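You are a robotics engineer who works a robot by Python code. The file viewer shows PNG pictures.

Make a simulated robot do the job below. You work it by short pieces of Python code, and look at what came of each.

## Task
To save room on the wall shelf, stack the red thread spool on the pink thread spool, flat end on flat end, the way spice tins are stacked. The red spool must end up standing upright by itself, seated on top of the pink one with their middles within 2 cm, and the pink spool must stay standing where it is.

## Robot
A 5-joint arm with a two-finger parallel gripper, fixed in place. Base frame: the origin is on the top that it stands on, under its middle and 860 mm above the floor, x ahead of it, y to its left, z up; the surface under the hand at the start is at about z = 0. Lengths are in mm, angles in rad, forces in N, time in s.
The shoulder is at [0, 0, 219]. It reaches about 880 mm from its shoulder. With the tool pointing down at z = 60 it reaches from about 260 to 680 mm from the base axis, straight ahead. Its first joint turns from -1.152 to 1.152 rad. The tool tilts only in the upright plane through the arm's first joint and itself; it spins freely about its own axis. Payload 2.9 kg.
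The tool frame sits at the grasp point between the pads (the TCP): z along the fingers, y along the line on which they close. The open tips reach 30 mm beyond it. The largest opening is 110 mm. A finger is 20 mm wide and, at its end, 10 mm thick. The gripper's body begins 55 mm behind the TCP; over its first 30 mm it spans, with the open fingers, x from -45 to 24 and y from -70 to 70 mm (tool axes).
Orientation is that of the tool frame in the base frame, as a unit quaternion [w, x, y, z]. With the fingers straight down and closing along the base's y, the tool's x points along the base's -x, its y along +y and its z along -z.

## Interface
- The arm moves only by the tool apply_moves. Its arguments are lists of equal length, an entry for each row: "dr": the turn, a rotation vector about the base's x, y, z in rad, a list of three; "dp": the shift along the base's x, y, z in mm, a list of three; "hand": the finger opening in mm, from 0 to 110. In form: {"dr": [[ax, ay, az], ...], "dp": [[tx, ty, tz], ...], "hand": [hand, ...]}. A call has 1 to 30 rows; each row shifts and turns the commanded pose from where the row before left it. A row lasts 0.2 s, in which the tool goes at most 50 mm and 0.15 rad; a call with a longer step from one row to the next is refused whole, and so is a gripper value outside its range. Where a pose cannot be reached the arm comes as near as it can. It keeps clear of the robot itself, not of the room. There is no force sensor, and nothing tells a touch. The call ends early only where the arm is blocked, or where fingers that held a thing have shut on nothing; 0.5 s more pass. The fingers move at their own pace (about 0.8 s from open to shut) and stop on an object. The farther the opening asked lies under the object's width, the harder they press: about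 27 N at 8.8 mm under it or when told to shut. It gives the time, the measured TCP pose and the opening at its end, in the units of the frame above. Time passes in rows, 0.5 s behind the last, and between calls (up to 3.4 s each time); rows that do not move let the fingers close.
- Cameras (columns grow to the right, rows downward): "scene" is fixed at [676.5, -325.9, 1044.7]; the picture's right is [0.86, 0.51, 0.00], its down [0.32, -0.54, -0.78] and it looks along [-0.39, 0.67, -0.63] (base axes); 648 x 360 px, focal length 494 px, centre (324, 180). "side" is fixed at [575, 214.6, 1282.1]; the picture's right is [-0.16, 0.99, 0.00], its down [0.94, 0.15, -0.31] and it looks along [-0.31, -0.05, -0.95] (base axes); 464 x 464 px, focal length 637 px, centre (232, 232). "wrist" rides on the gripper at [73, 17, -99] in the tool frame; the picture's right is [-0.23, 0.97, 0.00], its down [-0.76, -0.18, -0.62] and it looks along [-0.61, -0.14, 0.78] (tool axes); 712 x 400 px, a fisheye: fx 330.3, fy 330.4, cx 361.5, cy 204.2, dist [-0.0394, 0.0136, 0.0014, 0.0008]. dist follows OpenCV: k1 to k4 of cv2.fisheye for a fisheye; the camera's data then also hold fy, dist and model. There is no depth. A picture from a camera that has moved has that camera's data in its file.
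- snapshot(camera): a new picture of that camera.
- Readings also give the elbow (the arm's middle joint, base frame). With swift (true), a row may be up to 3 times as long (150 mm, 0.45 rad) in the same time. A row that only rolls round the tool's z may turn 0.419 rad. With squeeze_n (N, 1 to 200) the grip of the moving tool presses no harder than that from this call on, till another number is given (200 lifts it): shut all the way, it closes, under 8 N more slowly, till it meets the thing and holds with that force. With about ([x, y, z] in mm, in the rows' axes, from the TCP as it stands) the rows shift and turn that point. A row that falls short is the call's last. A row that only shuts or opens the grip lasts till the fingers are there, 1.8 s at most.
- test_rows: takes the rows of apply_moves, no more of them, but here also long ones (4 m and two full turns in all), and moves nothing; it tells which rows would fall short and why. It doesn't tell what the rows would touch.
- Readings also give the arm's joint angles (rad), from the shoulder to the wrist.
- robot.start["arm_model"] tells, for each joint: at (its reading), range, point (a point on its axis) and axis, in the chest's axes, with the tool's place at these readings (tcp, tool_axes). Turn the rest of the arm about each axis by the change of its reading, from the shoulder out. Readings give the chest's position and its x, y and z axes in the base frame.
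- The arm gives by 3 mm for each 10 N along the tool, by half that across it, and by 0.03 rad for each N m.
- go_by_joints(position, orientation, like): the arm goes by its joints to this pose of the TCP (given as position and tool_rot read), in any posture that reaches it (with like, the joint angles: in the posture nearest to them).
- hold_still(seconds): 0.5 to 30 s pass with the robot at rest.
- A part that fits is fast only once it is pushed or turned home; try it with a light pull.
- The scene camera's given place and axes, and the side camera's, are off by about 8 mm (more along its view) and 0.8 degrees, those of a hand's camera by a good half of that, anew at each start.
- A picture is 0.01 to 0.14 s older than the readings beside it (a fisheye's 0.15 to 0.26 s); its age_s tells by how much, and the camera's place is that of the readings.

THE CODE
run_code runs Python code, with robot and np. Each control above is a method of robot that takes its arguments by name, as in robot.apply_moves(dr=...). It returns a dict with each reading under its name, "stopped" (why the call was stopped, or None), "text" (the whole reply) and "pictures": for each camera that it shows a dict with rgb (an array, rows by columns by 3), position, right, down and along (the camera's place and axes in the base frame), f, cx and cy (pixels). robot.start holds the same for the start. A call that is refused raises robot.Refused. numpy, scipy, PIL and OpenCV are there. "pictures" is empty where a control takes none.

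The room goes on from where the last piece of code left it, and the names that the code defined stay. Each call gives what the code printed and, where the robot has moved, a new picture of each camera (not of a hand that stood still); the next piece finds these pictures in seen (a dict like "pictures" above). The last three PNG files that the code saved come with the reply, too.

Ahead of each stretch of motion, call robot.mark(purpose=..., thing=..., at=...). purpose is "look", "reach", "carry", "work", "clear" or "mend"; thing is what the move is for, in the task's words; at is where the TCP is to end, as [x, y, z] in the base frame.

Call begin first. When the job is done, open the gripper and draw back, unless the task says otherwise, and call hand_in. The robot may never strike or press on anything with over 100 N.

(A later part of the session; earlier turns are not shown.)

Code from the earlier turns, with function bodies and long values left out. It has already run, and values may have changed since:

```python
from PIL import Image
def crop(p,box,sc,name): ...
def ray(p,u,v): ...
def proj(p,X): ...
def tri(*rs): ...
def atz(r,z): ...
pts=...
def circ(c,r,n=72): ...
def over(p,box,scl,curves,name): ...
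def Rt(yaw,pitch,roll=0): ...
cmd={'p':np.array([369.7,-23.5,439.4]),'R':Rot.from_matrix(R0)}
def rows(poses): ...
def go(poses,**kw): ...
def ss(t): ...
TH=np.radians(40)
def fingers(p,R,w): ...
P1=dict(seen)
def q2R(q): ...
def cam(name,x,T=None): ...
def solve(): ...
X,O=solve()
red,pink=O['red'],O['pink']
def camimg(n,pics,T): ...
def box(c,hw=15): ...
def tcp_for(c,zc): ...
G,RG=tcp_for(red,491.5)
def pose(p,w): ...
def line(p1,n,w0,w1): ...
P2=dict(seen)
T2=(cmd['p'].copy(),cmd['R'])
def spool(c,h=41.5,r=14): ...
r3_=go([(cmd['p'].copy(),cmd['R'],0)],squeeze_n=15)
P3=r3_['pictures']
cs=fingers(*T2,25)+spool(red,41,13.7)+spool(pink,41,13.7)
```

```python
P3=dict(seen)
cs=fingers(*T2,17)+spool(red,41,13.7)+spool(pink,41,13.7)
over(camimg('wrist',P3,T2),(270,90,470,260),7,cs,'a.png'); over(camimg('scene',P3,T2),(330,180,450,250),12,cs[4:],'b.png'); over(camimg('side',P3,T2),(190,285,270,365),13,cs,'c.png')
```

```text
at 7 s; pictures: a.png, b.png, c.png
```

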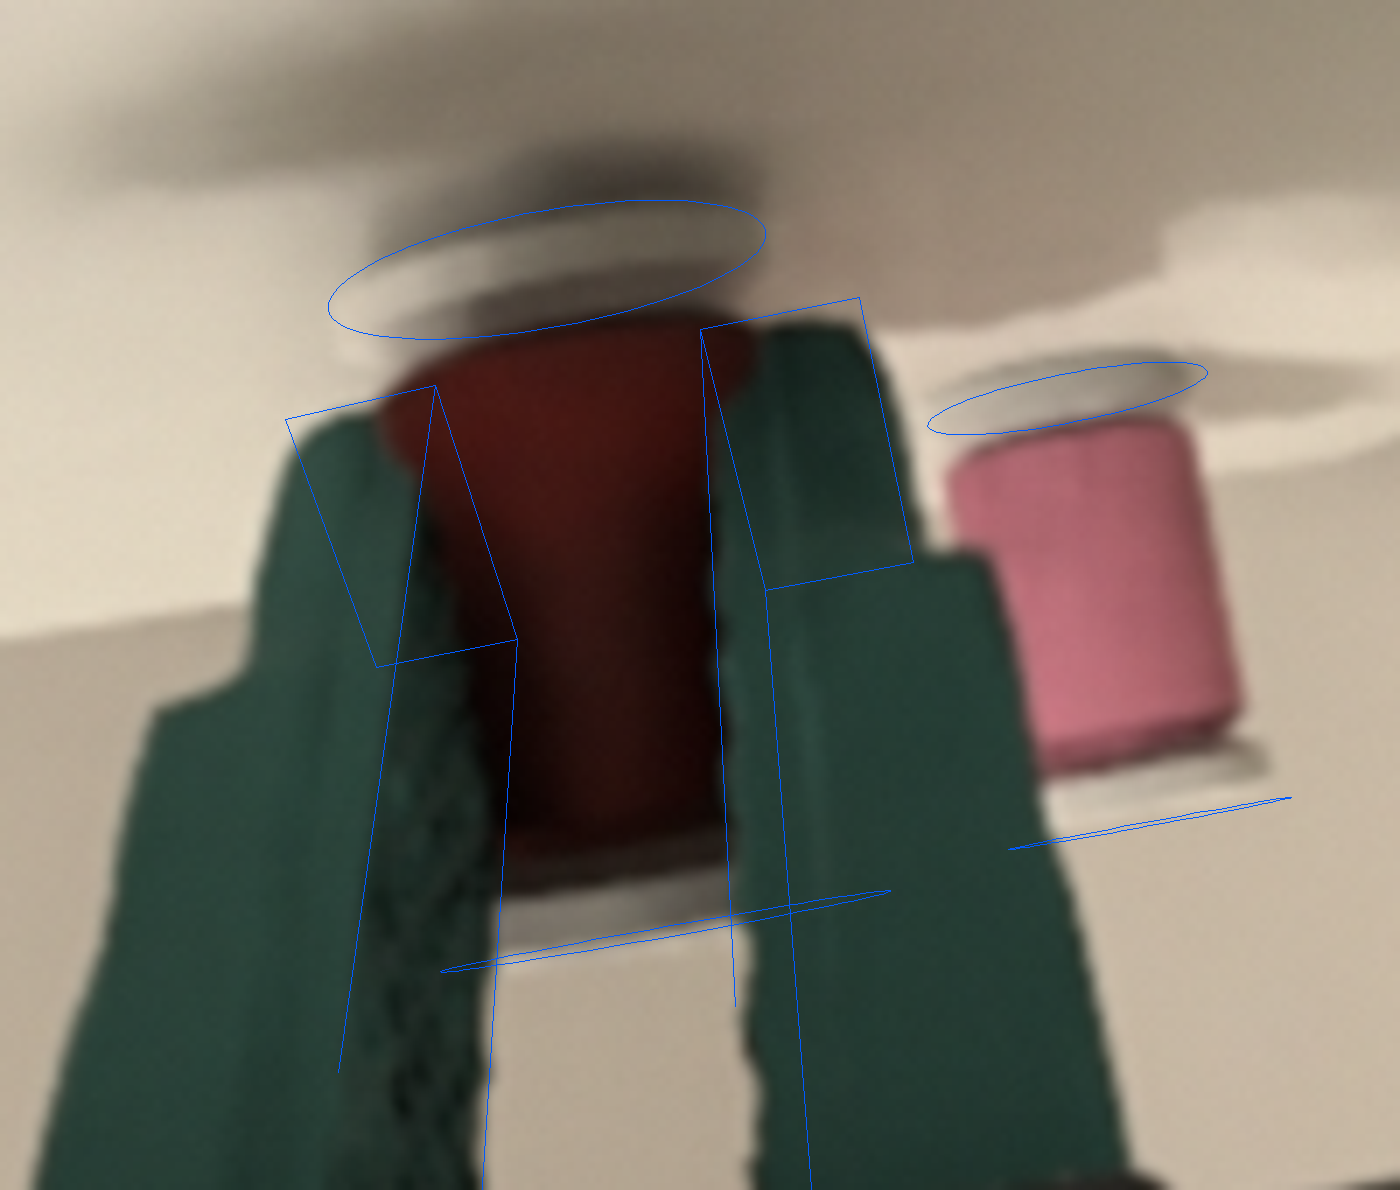

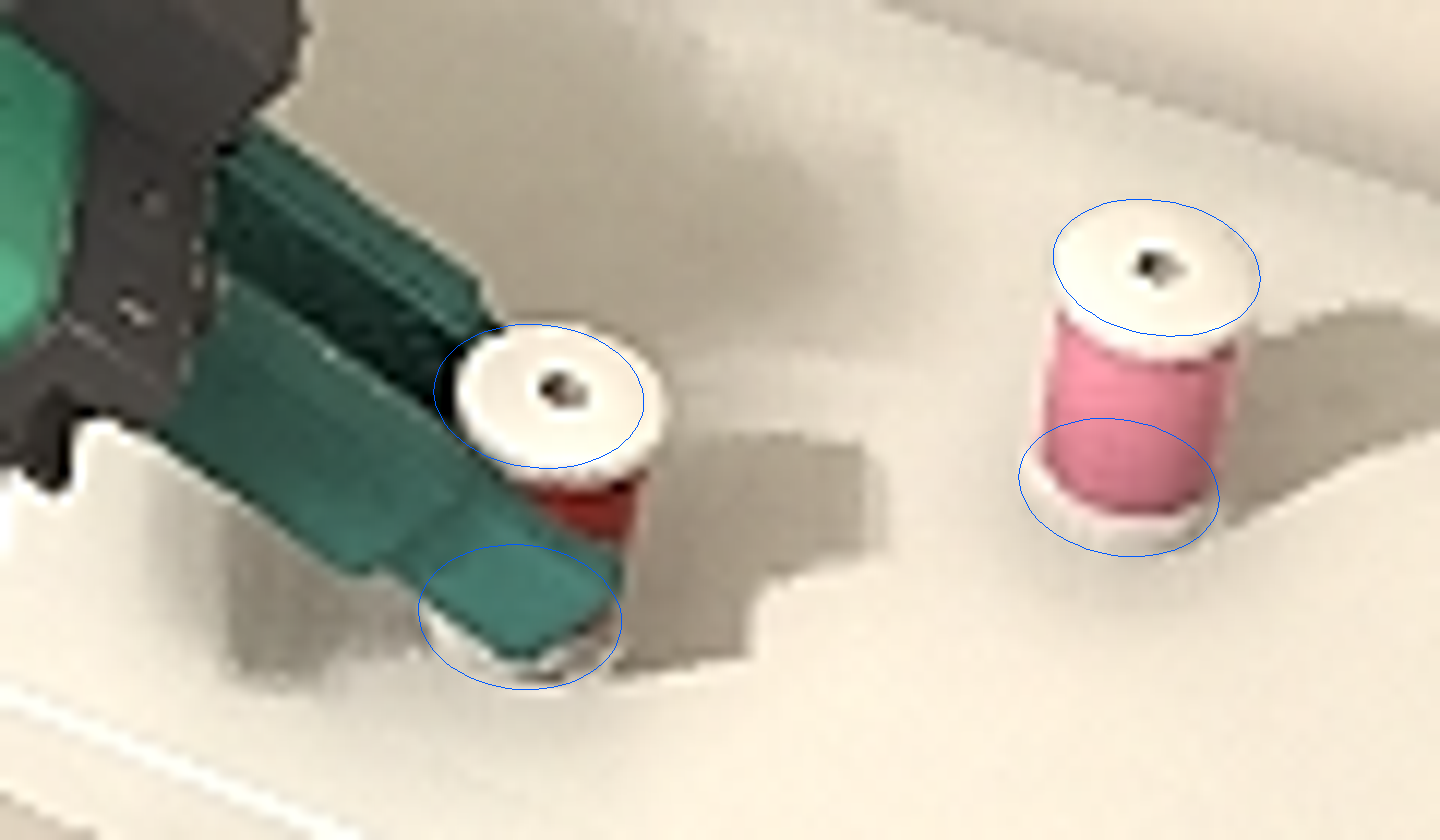

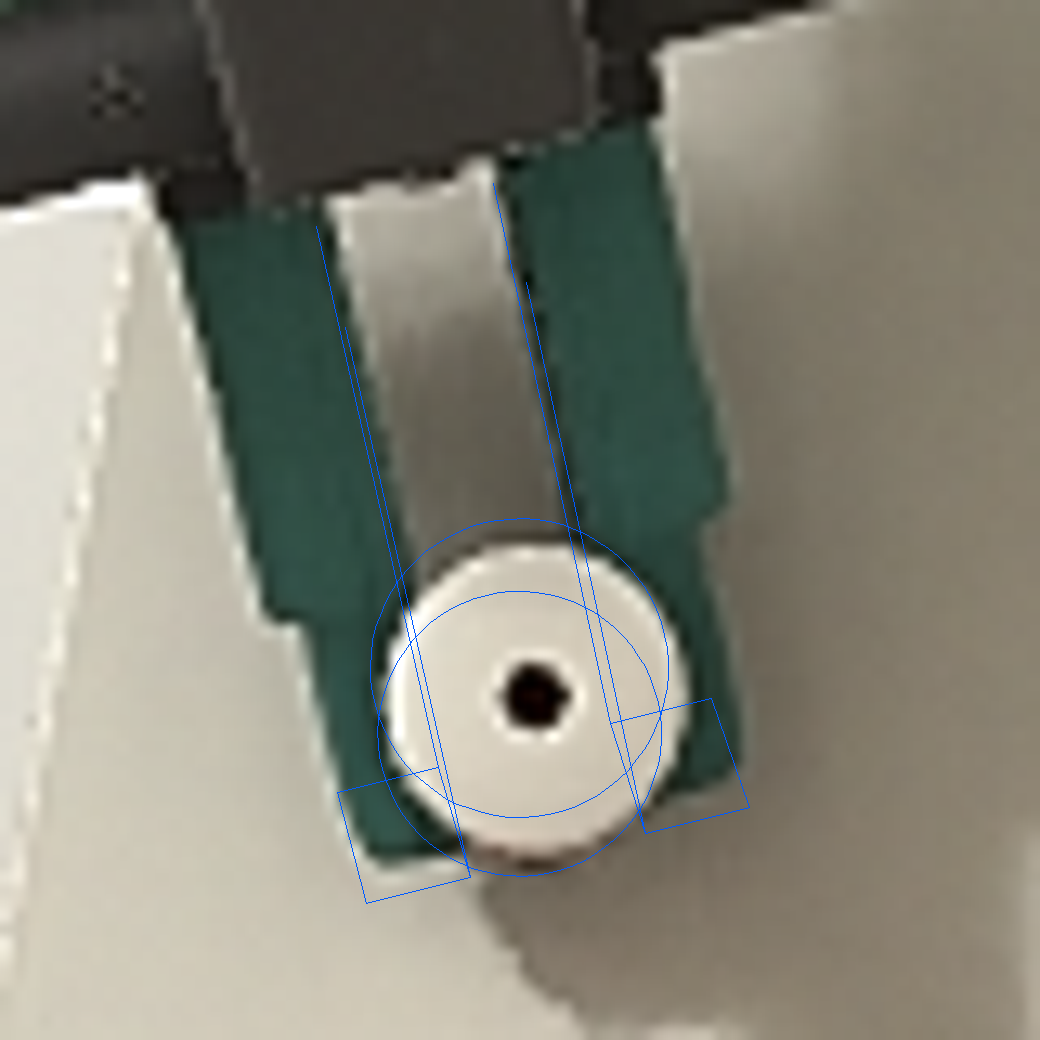

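```python
cS,cD=cam('scene',X),cam('side',X)
top3=tri(ray(cS,330+563/12,180+390/12),ray(cD,190+535/13,285+695/13)); print(top3,tri(ray(cS,*pts['red'][0]),ray(cD,*pts['red'][1])))
def gam(p,box,scl,g=0.6):
    a=np.asarray(p['rgb'],float)/255; im=Image.fromarray((a**g*255).astype(np.uint8)).crop(box); return im.resize((im.width*scl,im.height*scl),Image.BICUBIC)
def pair(ims,name):
    o=Image.new('RGB',(sum(i.width for i in ims),ims[0].height)); x=0
    for i in ims: o.paste(i,(x,0)); x+=i.width
    o.save(name)
pair([gam(q['wrist'],(305,105,405,235),8) for q in (P2,P3)],'a.png')
pair([gam(q['scene'],(358,200,393,242),22,2) for q in (P1,P3)],'b.png')
```

```text
(array([461.1, 198. , 513.5]), [0.1, 0.1]) (array([458.6, 196.1, 513. ]), [0.0, 0.0])
at 7 s; pictures: a.png, b.png
```

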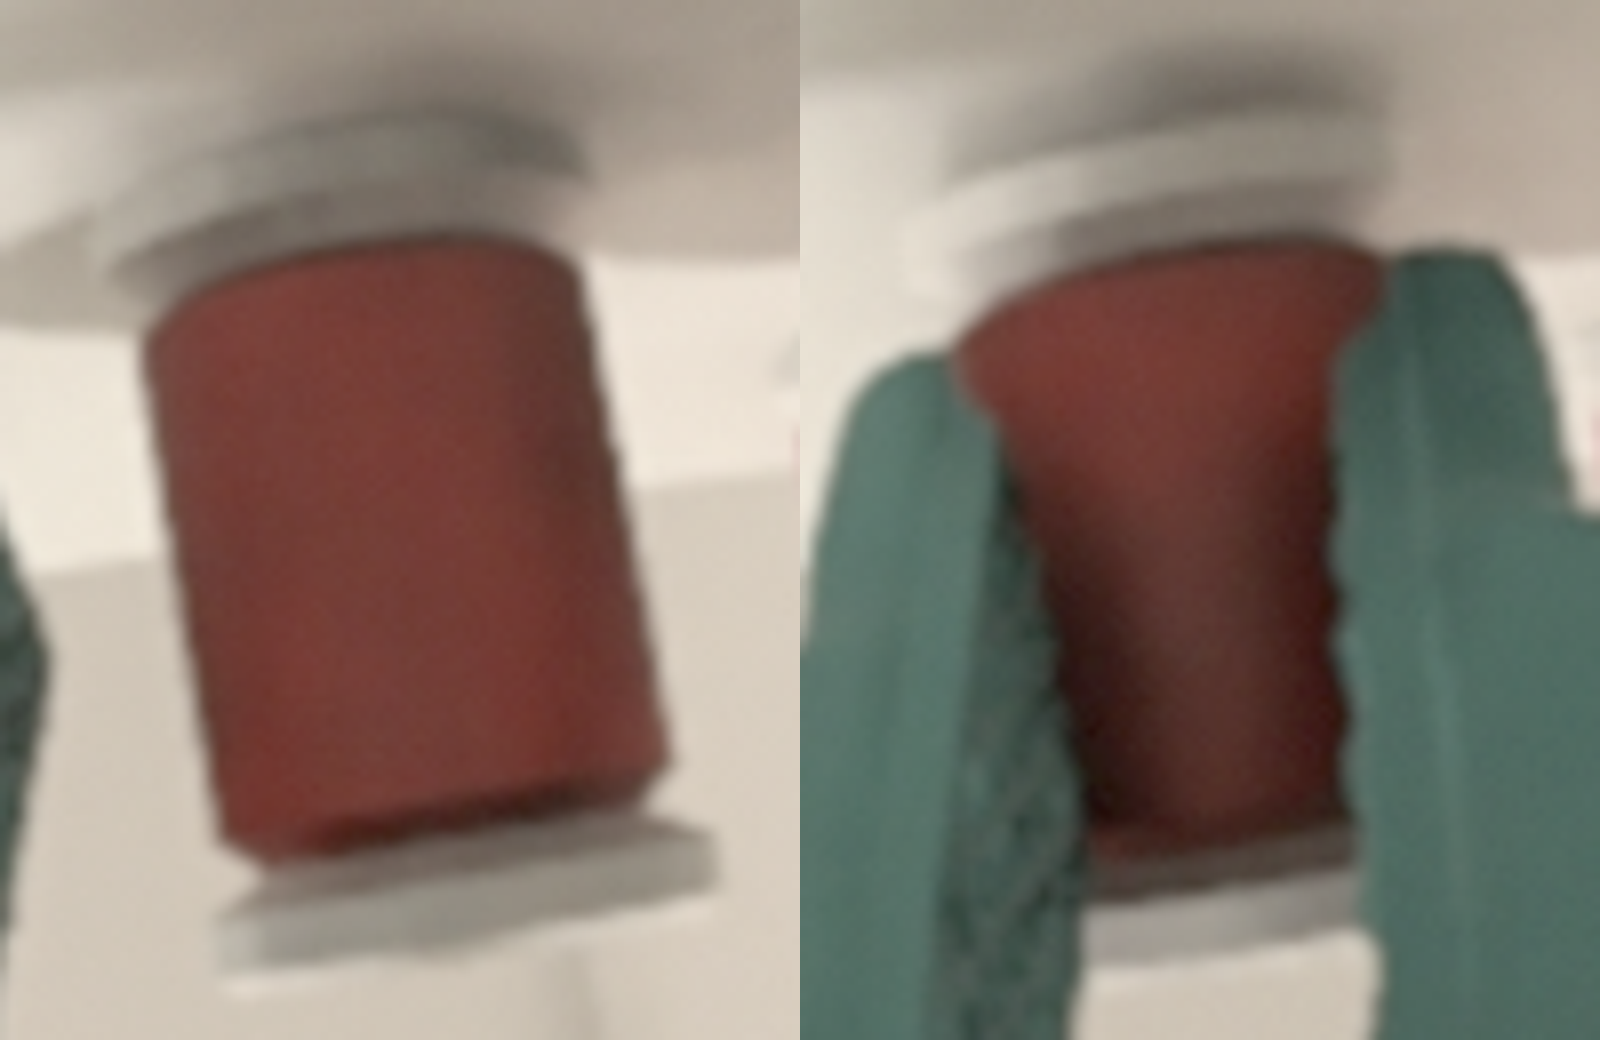

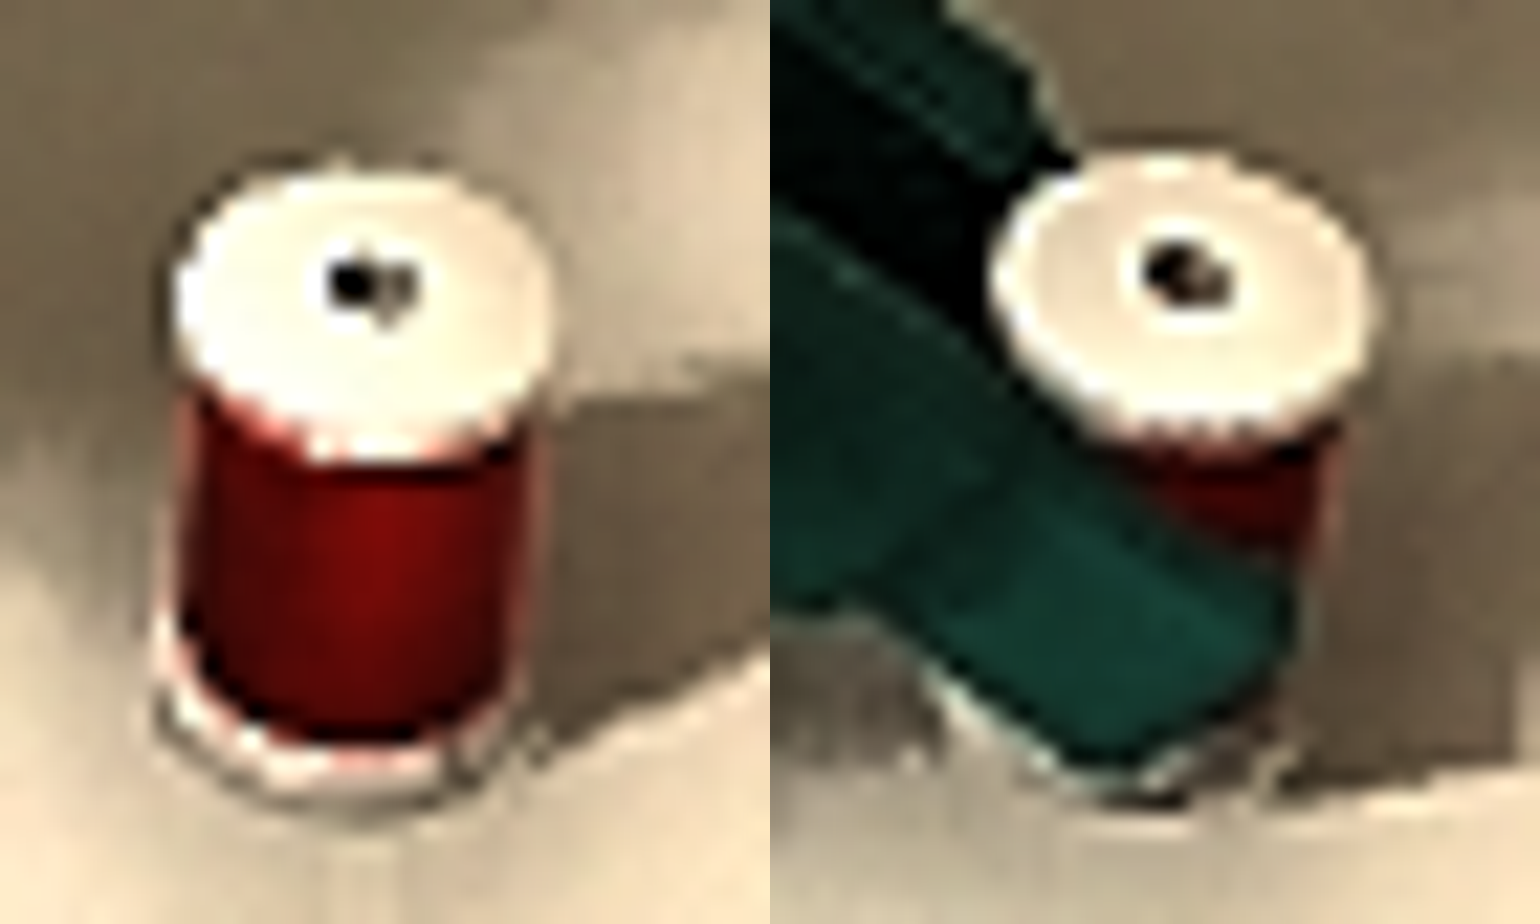

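```python
yawG=np.arctan2(G[1],G[0])
T3=(G+np.array([-0.2,0,1.5]),Rt(yawG,TH-0.005))
top_t=T3[1].inv().apply(top3[0]-T3[0]); print(top_t)
def tcp_top(top,pitch,tt):
    y=np.arctan2(top[1],top[0])
    for i in range(5):
        R=Rt(y,pitch); p=top-R.apply(tt); y=np.arctan2(p[1],p[0])
    return p,Rt(y,pitch)
TH2=np.radians(36.2)
H,RH=tcp_top(pink+[0,0,41+12],TH2,top_t); print(H)
N=11; poses=[]
c0,c3=G,H; c1=G+[0,0,62]; c2=G+(H-G)*[0.55,0.55,0]+[0,0,H[2]-G[2]+22]
for i in range(1,N+1):
    t=ss(i/N); p=(1-t)**3*c0+3*(1-t)**2*t*c1+3*(1-t)*t*t*c2+t**3*c3
    R=Rt(np.arctan2(p[1],p[0]),TH+(TH2-TH)*t); poses.append((p,R,0))
    b=p+R.apply(top_t)-[0,0,41]; print(p.round(1),round(np.linalg.norm((b-pink)[:2]),1),round(b[2]-pink[2],1))
tr=robot.test_rows(**rows(poses))['text']; print(tr)
if 'every row is in reach' in tr:
    robot.mark(purpose="carry",thing="red thread spool",at=[float(x) for x in H])
    r4_=go(poses)
```

```text
[-17.70359468   0.58137181   8.34406241]
[503.89032574 252.64338544 556.39969724]
[445.3 190.5 508. ] 85.2 -37.6
[445.9 191.2 518.8] 84.3 -26.6
[448.2 193.7 532.8] 81.0 -12.5
[452.9 198.7 546.6] 74.2 1.4
[460.2 206.4 557.6] 63.6 12.6
[469.5 216.2 564.3] 50.1 19.4
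[479.5 226.8 566.4] 35.4 21.7
[489.1 236.9 564.9] 21.6 20.3
[496.9 245.2 561.4] 10.2 16.9
[502.  250.7 557.9] 2.7 13.5
[503.9 252.6 556.4] 0.0 12.0
every row is in reach
time: 9.8
position: [503.5, 252.4, 556.8]
tool_rot: [0.442, -0.203, 0.867, 0.105]
gripper_width: 16.0
joint angles: [-0.464, 0.161, 0.0, 1.122, 0.0, 0.916, 0.003]
elbow: [73.2, 36.2, 552.4]
joints allow a turn about the tool's z of: [2.967, -2.967]
chest position: [-1.3, 1.0, 218.5]
chest axes: [[1.0, 0.0, 0.0], [0.0, 1.0, 0.0], [0.0, 0.0, 1.0]] None cmd [503.9 252.6 556.4]
at 10 s; pictures: scene, wrist, side
```

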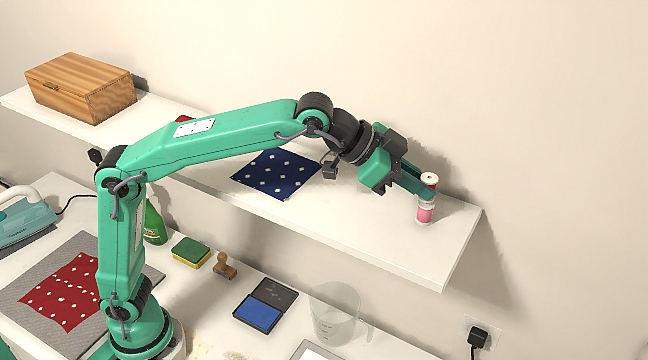

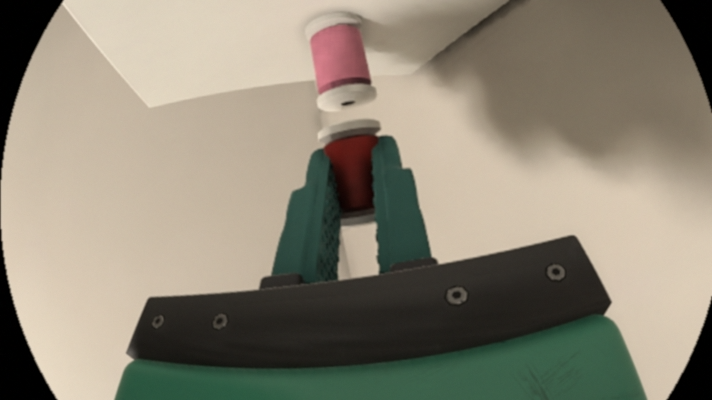

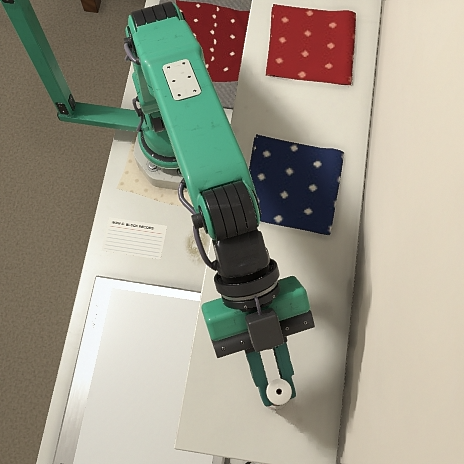

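```python
P4=dict(seen); T4=(cmd['p'].copy(),cmd['R'])
rt=pink+[0,0,53]
cs=spool(rt,41,13.7)+spool(pink,41,13.7)
over(camimg('wrist',P4,T4),(280,0,430,240),6,cs,'a.png'); over(camimg('scene',P4,T4),(395,160,455,232),16,cs,'b.png'); over(camimg('side',P4,T4),(245,355,310,420),15,cs,'c.png')
```

```text
at 10 s; pictures: a.png, b.png, c.png
```

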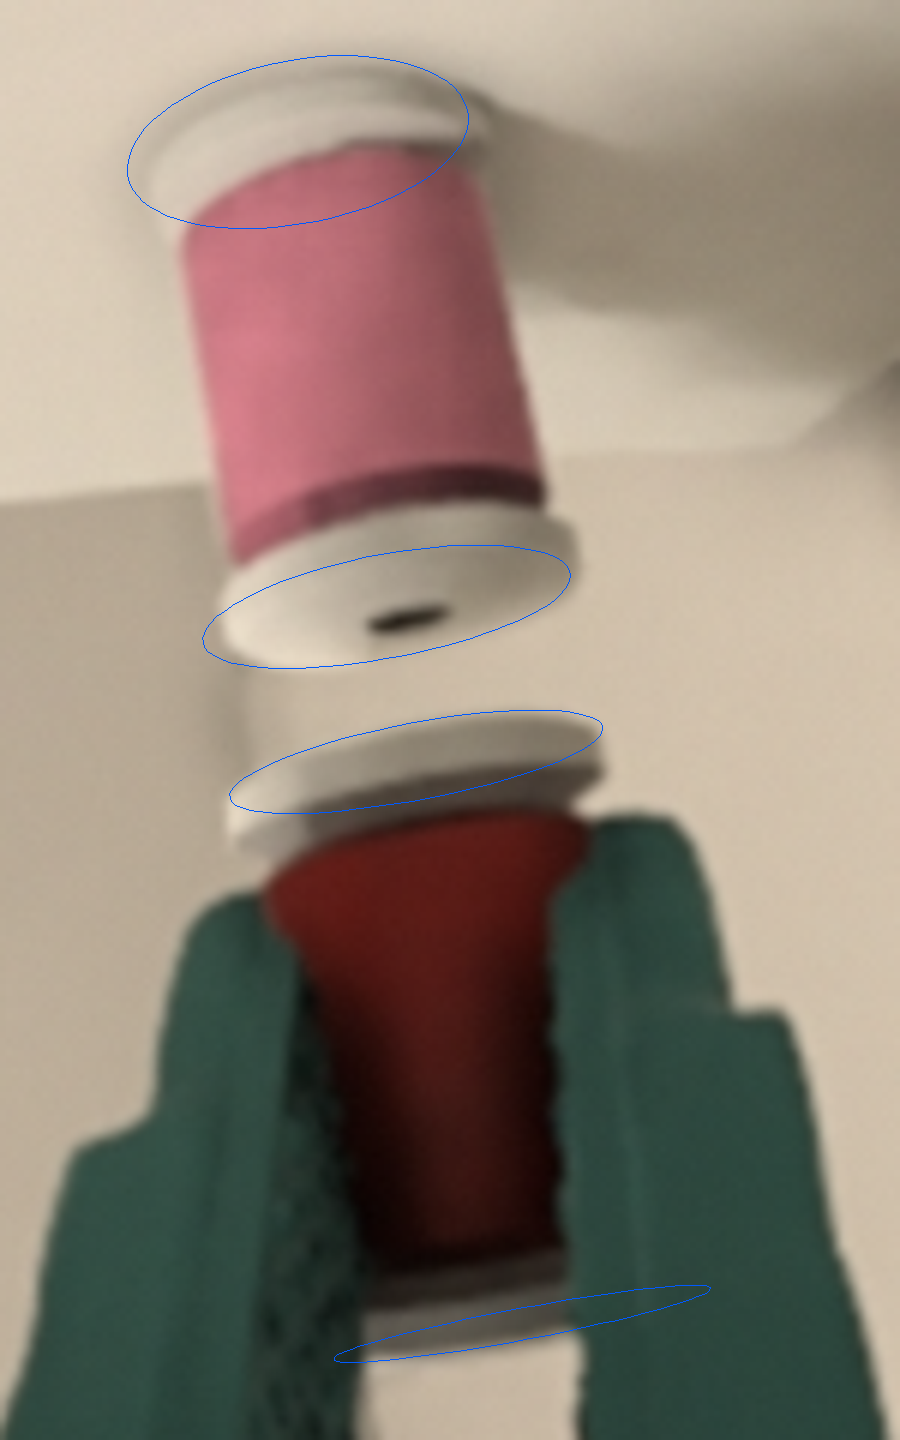

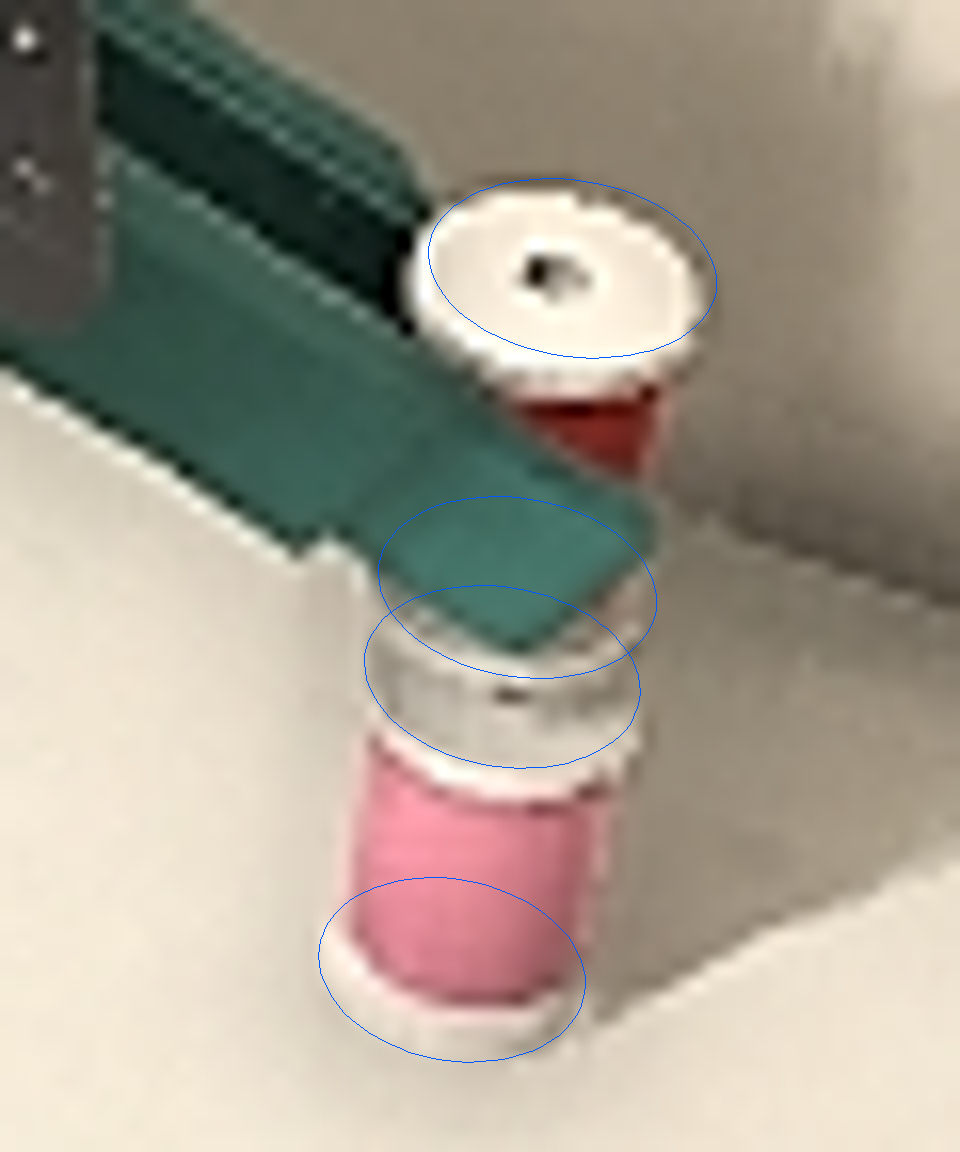

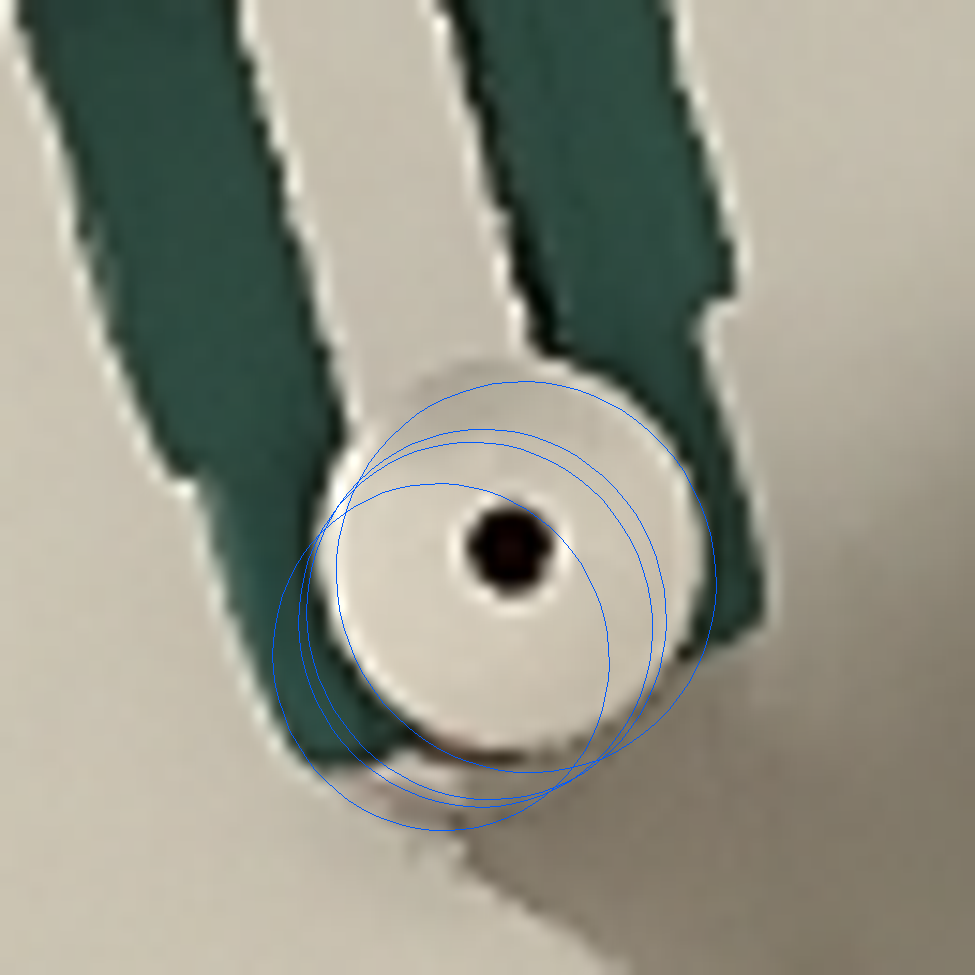

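```python
top4=tri(ray(cS,395+554/16,160+274/16),ray(cD,245+510/15,355+549/15)); pk=tri(ray(cS,*pts['pink'][0]),ray(cD,*pts['pink'][1])); print(top4,pk,top4[0]-pk[0])
cW=cam('wrist',X,T4)
yw=np.arctan2(pink[1],pink[0]); er=np.array([np.cos(yw),np.sin(yw),0]); et=np.array([-np.sin(yw),np.cos(yw),0]); rp=pink@er
def atr(u,v,r):
    o,d=ray(cW,280+u/6,v/6); q=o+d*(r-o@er)/(d@er); return np.array([q@er-rp,q@et,q[2]]).round(1)
print('pink hole',atr(408,619,rp),'pink rim l/r',atr(222,615,rp),atr(578,550,rp),'pink bottom near',atr(300,72,rp-13.5))
print('red bottom near',atr(410,727,rp-1.5-13.5),'rim l/r',atr(229,825,rp-1.5),atr(603,755,rp-1.5),'red top near',atr(520,1340,rp-2-13.5))
d=top4[0]-pk[0]; print(d@er,d@et)
```

```text
(array([517.5, 259.5, 565.3]), [0.2, 0.2]) (array([519. , 260.8, 513.1]), [0.1, 0.1]) [-1.5 -1.3 52.2]
pink hole [  0.    1.4 513.7] pink rim l/r [  0.  -12.3 510. ] [  0.   14.6 511.3] pink bottom near [-13.5   3.  473. ]
red bottom near [-15.    2.1 525.3] rim l/r [ -1.5 -14.2 526.4] [ -1.5  13.4 527.2] red top near [-15.5   1.7 565.6]
-1.9240515681717139 -0.4878786355396169
at 10 s; pictures: none, as the robot has not moved
```

```python
S=H+1.7*er+1.1*et+[0,0,-12.0]
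poses=[]
for a,b in [(0.4,0.2),(0.85,0.5),(1,0.76),(1,0.92),(1,1)]:
    p=H+(S-H)*[a,a,b]; poses.append((p,Rt(np.arctan2(p[1],p[0]),TH2),0))
robot.mark(purpose="carry",thing="red thread spool",at=[float(x) for x in S])
r5_=go(poses)
P5={c:robot.snapshot(camera=c)['pictures'][c] for c in ('wrist','scene','side')}; T5=(cmd['p'].copy(),cmd['R'])
cs=spool(pink+[0,0,41],41,13.7)+spool(pink,41,13.7)
over(camimg('wrist',P5,T5),(280,0,430,240),6,[],'a.png'); over(camimg('scene',P5,T5),(395,160,455,232),16,cs,'b.png'); over(camimg('side',P5,T5),(245,355,310,420),15,cs[:1],'c.png')
```

```text
time: 11.2
position: [505.3, 254.0, 545.1]
tool_rot: [0.443, -0.204, 0.866, 0.106]
gripper_width: 16.0
joint angles: [-0.466, 0.154, 0.0, 1.166, 0.0, 0.876, 0.003]
elbow: [72.4, 36.5, 551.9]
joints allow a turn about the tool's z of: [2.967, -2.967]
chest position: [-1.3, 1.0, 218.5]
chest axes: [[1.0, 0.0, 0.0], [0.0, 1.0, 0.0], [0.0, 0.0, 1.0]] None cmd [504.9 254.4 544.4]
at 11 s; pictures: scene, wrist, side, a.png, b.png, c.png
```

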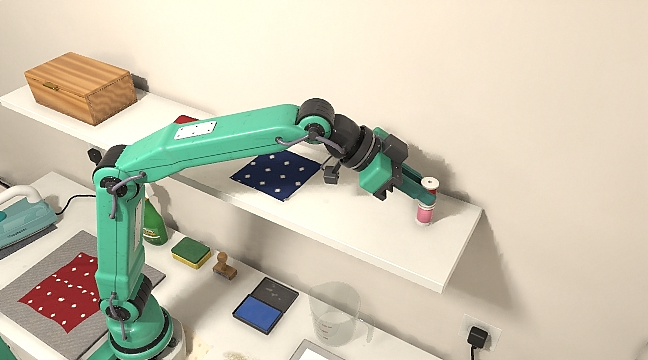

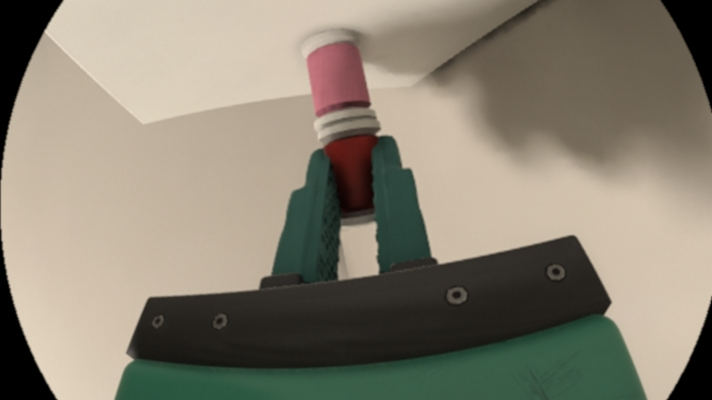

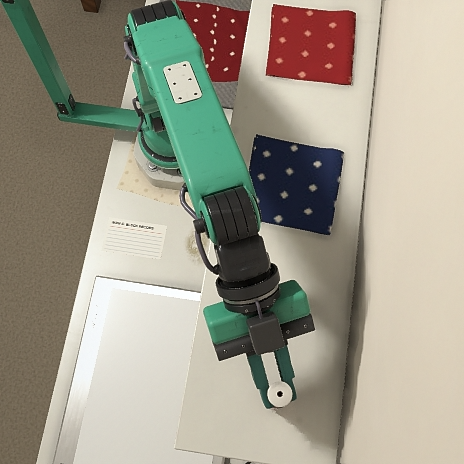

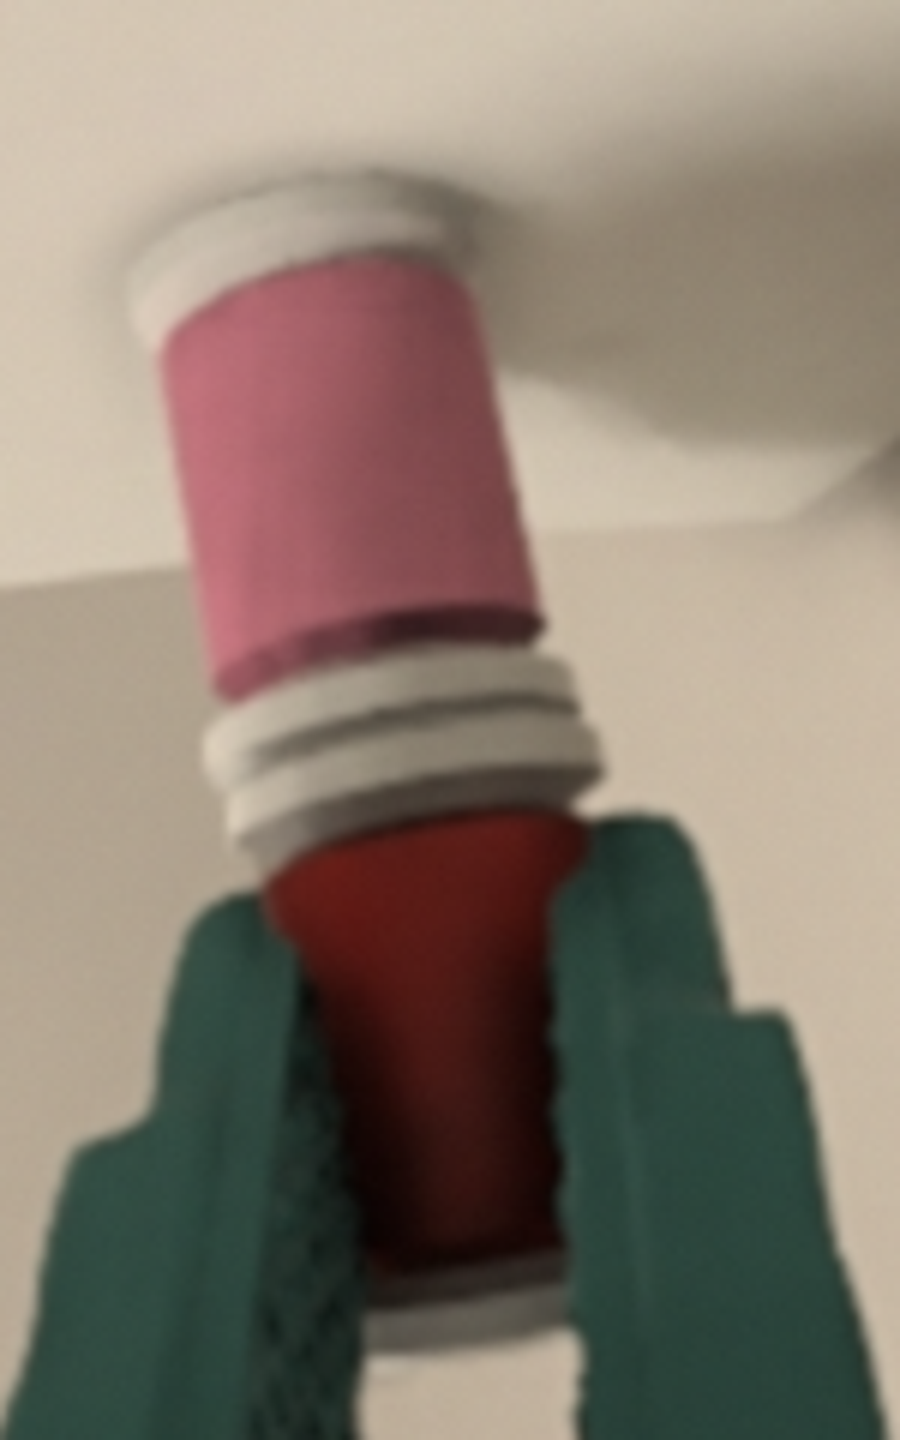

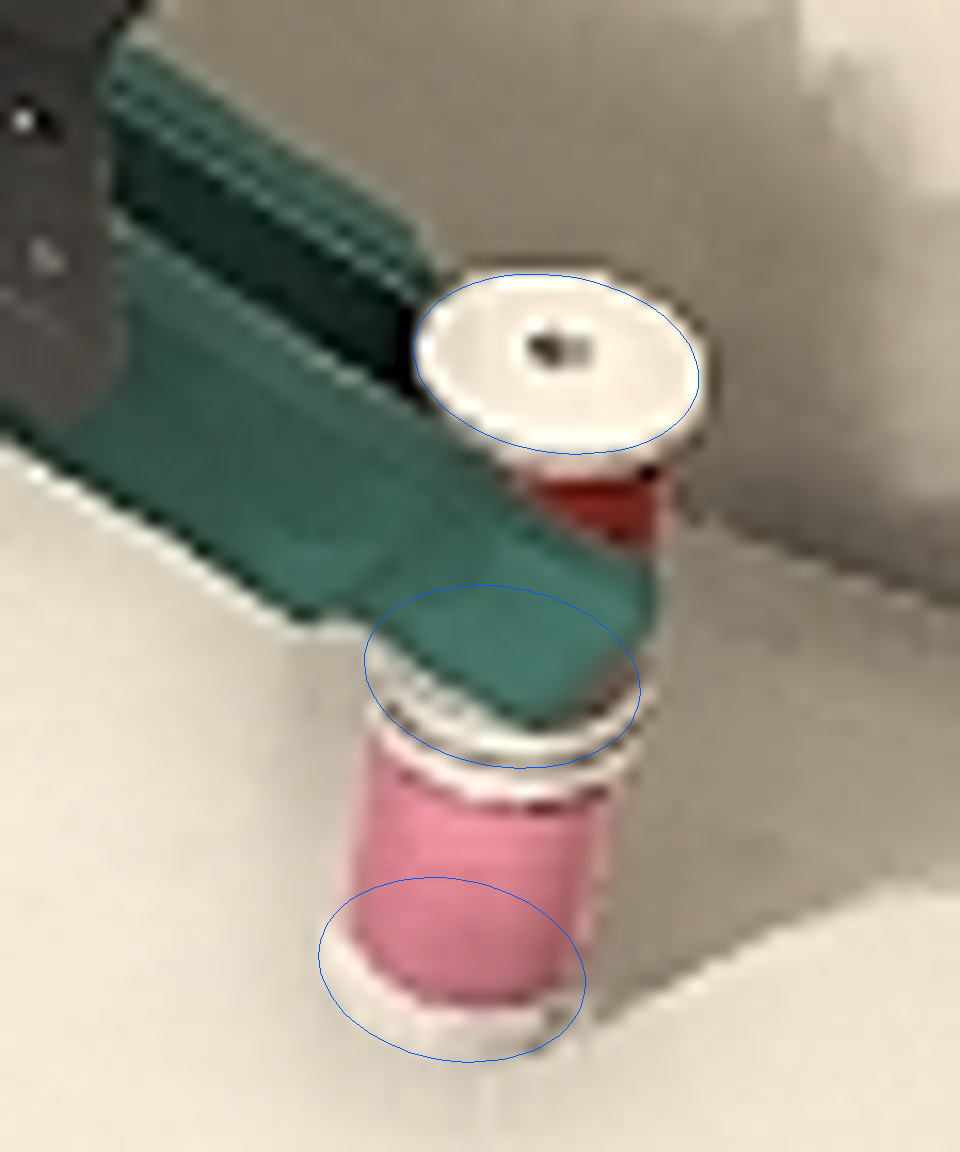

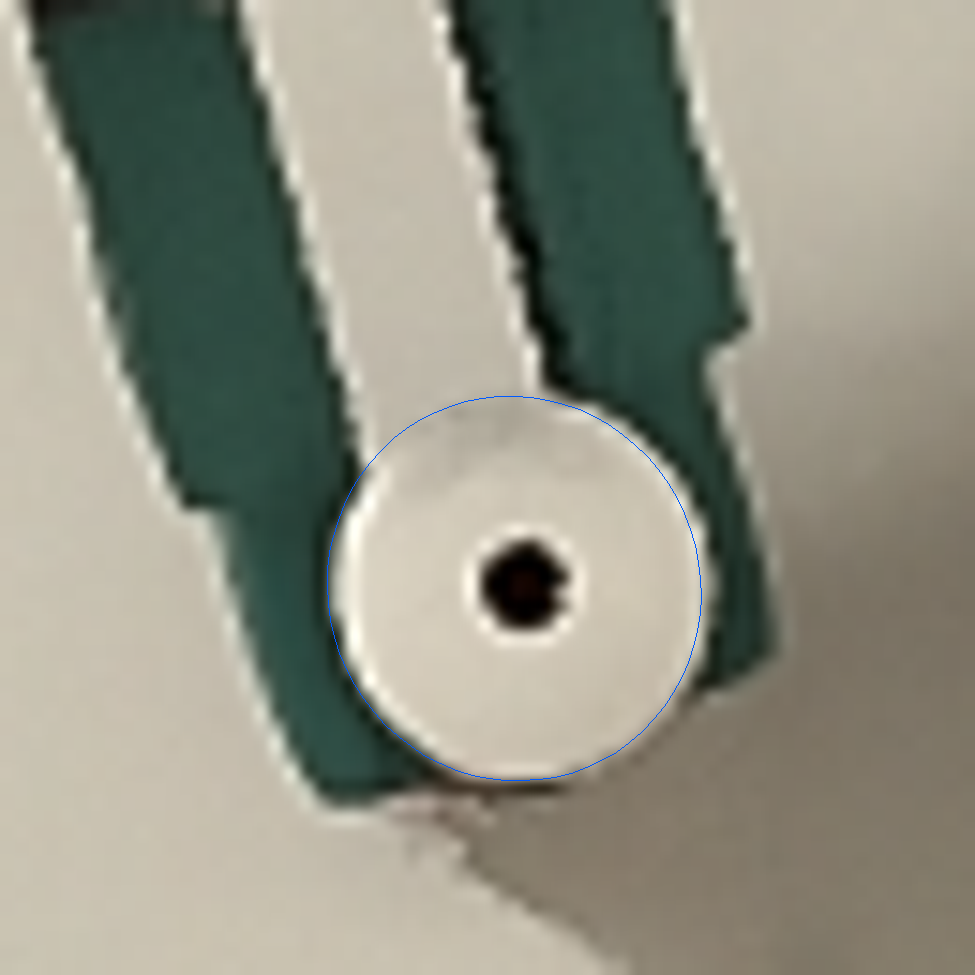

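```python
def hole(p,u,v,r=4):
    a=np.asarray(p['rgb'],float).mean(2); yy,xx=np.mgrid[:a.shape[0],:a.shape[1]]+0.5
    m=np.hypot(xx-u,yy-v)<r; bg=np.percentile(a[m],75); wt=np.clip((bg-15-a)/70,0,1)*m
    return (wt*xx).sum()/wt.sum(),(wt*yy).sum()/wt.sum()
for nm,q,a,b in [('red0',P1,pts['red'][0],pts['red'][1]),('pink',P1,pts['pink'][0],pts['pink'][1]),('top3',P3,(330+563/12,180+390/12),(190+535/13,285+695/13)),('top4',P4,(395+554/16,160+274/16),(245+510/15,355+549/15)),('top5',P5,(395+560/16,160+351/16),(245+524/15,355+585/15))]:
    print(nm,tri(ray(cS,*hole(q['scene'],*a)),ray(cD,*hole(q['side'],*b,5))))
cW=cam('wrist',X,T4); print('P4 pink flange underside near',atr(380,510,rp-13.5),'thread low',atr(320,150,rp-12))
cW=cam('wrist',X,T5); print('P5 pink flange underside near',atr(380,655,rp-13.5),'thread low',atr(305,263,rp-12),'pink rim top',atr(388,702,rp-13.5),'red rim bottom',atr(392,728,rp-13.5))
pair([gam(q['wrist'],(305,70,395,150),9,1) for q in (P4,P5)],'a.png')
```

```text
red0 (array([458.8, 196.1, 512.8]), [0.1, 0.1])
pink (array([519.1, 261. , 512.6]), [0.1, 0.1])
top3 (array([461.2, 198. , 513.5]), [0.1, 0.1])
top4 (array([517.5, 259.6, 565. ]), [0.2, 0.2])
top5 (array([518.9, 261.5, 554.9]), [0.1, 0.1])
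P4 pink flange underside near [-13.5   2.6 509.6] thread low [-12.    3.1 479.5]
P5 pink flange underside near [-13.5   2.1 508.1] thread low [-12.    1.9 477.6] pink rim top [-13.5   2.1 511.4] red rim bottom [-13.5   2.  513.2]
at 11 s; pictures: a.png
```

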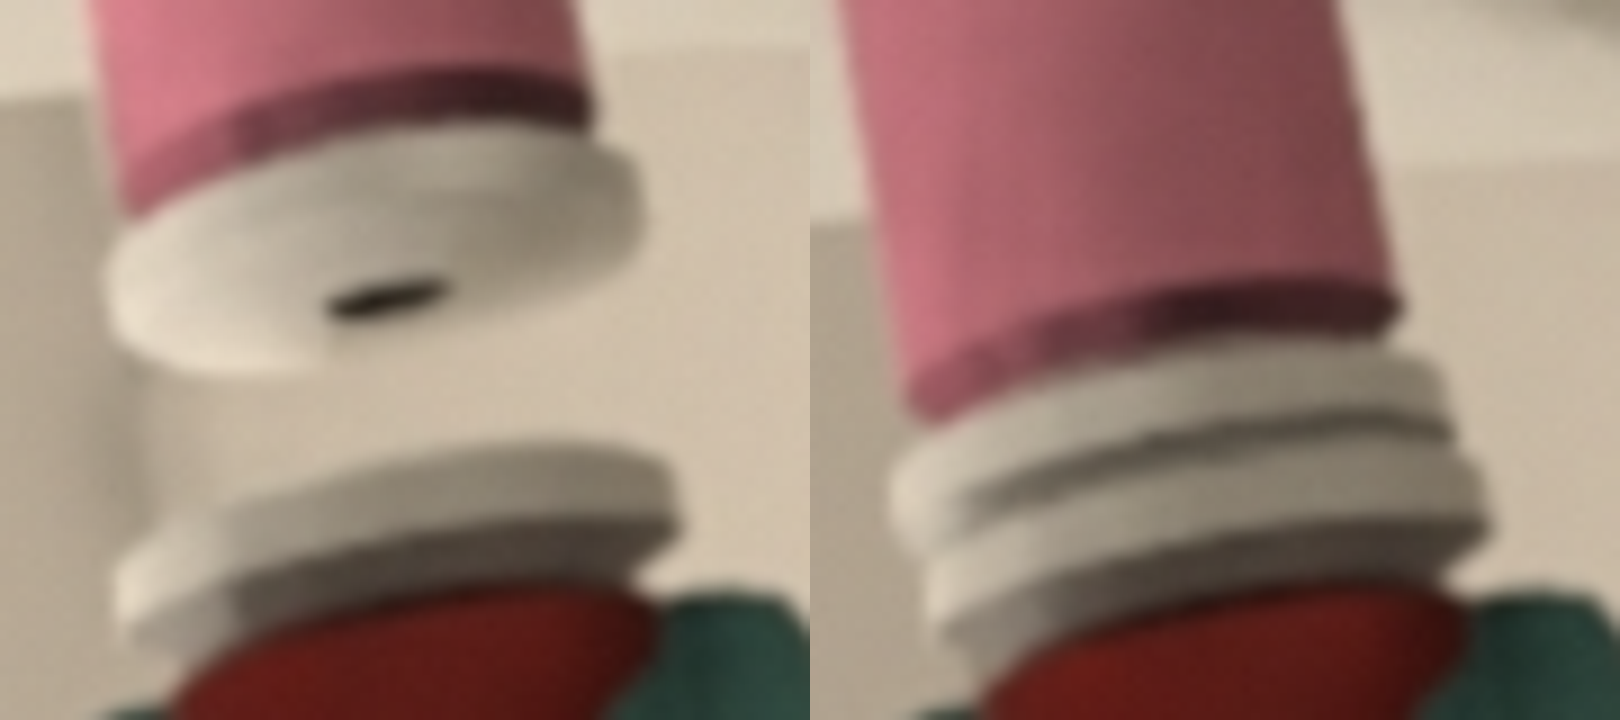

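```python
E=S-75*er+[0,0,45]
robot.mark(purpose="clear",thing="red thread spool",at=[float(x) for x in E])
r6_=go([(cmd['p'].copy(),cmd['R'],w_) for w_ in (22,32,52)])
P6={c:robot.snapshot(camera=c)['pictures'][c] for c in ('wrist','scene','side')}
over(camimg('wrist',P6,T5),(260,0,450,240),5,[],'a.png')
```

```text
time: 12.3
position: [505.4, 255.2, 544.0]
tool_rot: [0.439, -0.205, 0.869, 0.105]
gripper_width: 51.8
joint angles: [-0.466, 0.157, 0.0, 1.159, 0.0, 0.888, 0.003]
elbow: [73.9, 37.8, 550.1]
joints allow a turn about the tool's z of: [2.967, -2.967]
chest position: [-1.3, 1.0, 218.5]
chest axes: [[1.0, 0.0, 0.0], [0.0, 1.0, 0.0], [0.0, 0.0, 1.0]] None cmd [504.9 254.4 544.4]
at 12 s; pictures: scene, wrist, side, a.png
```

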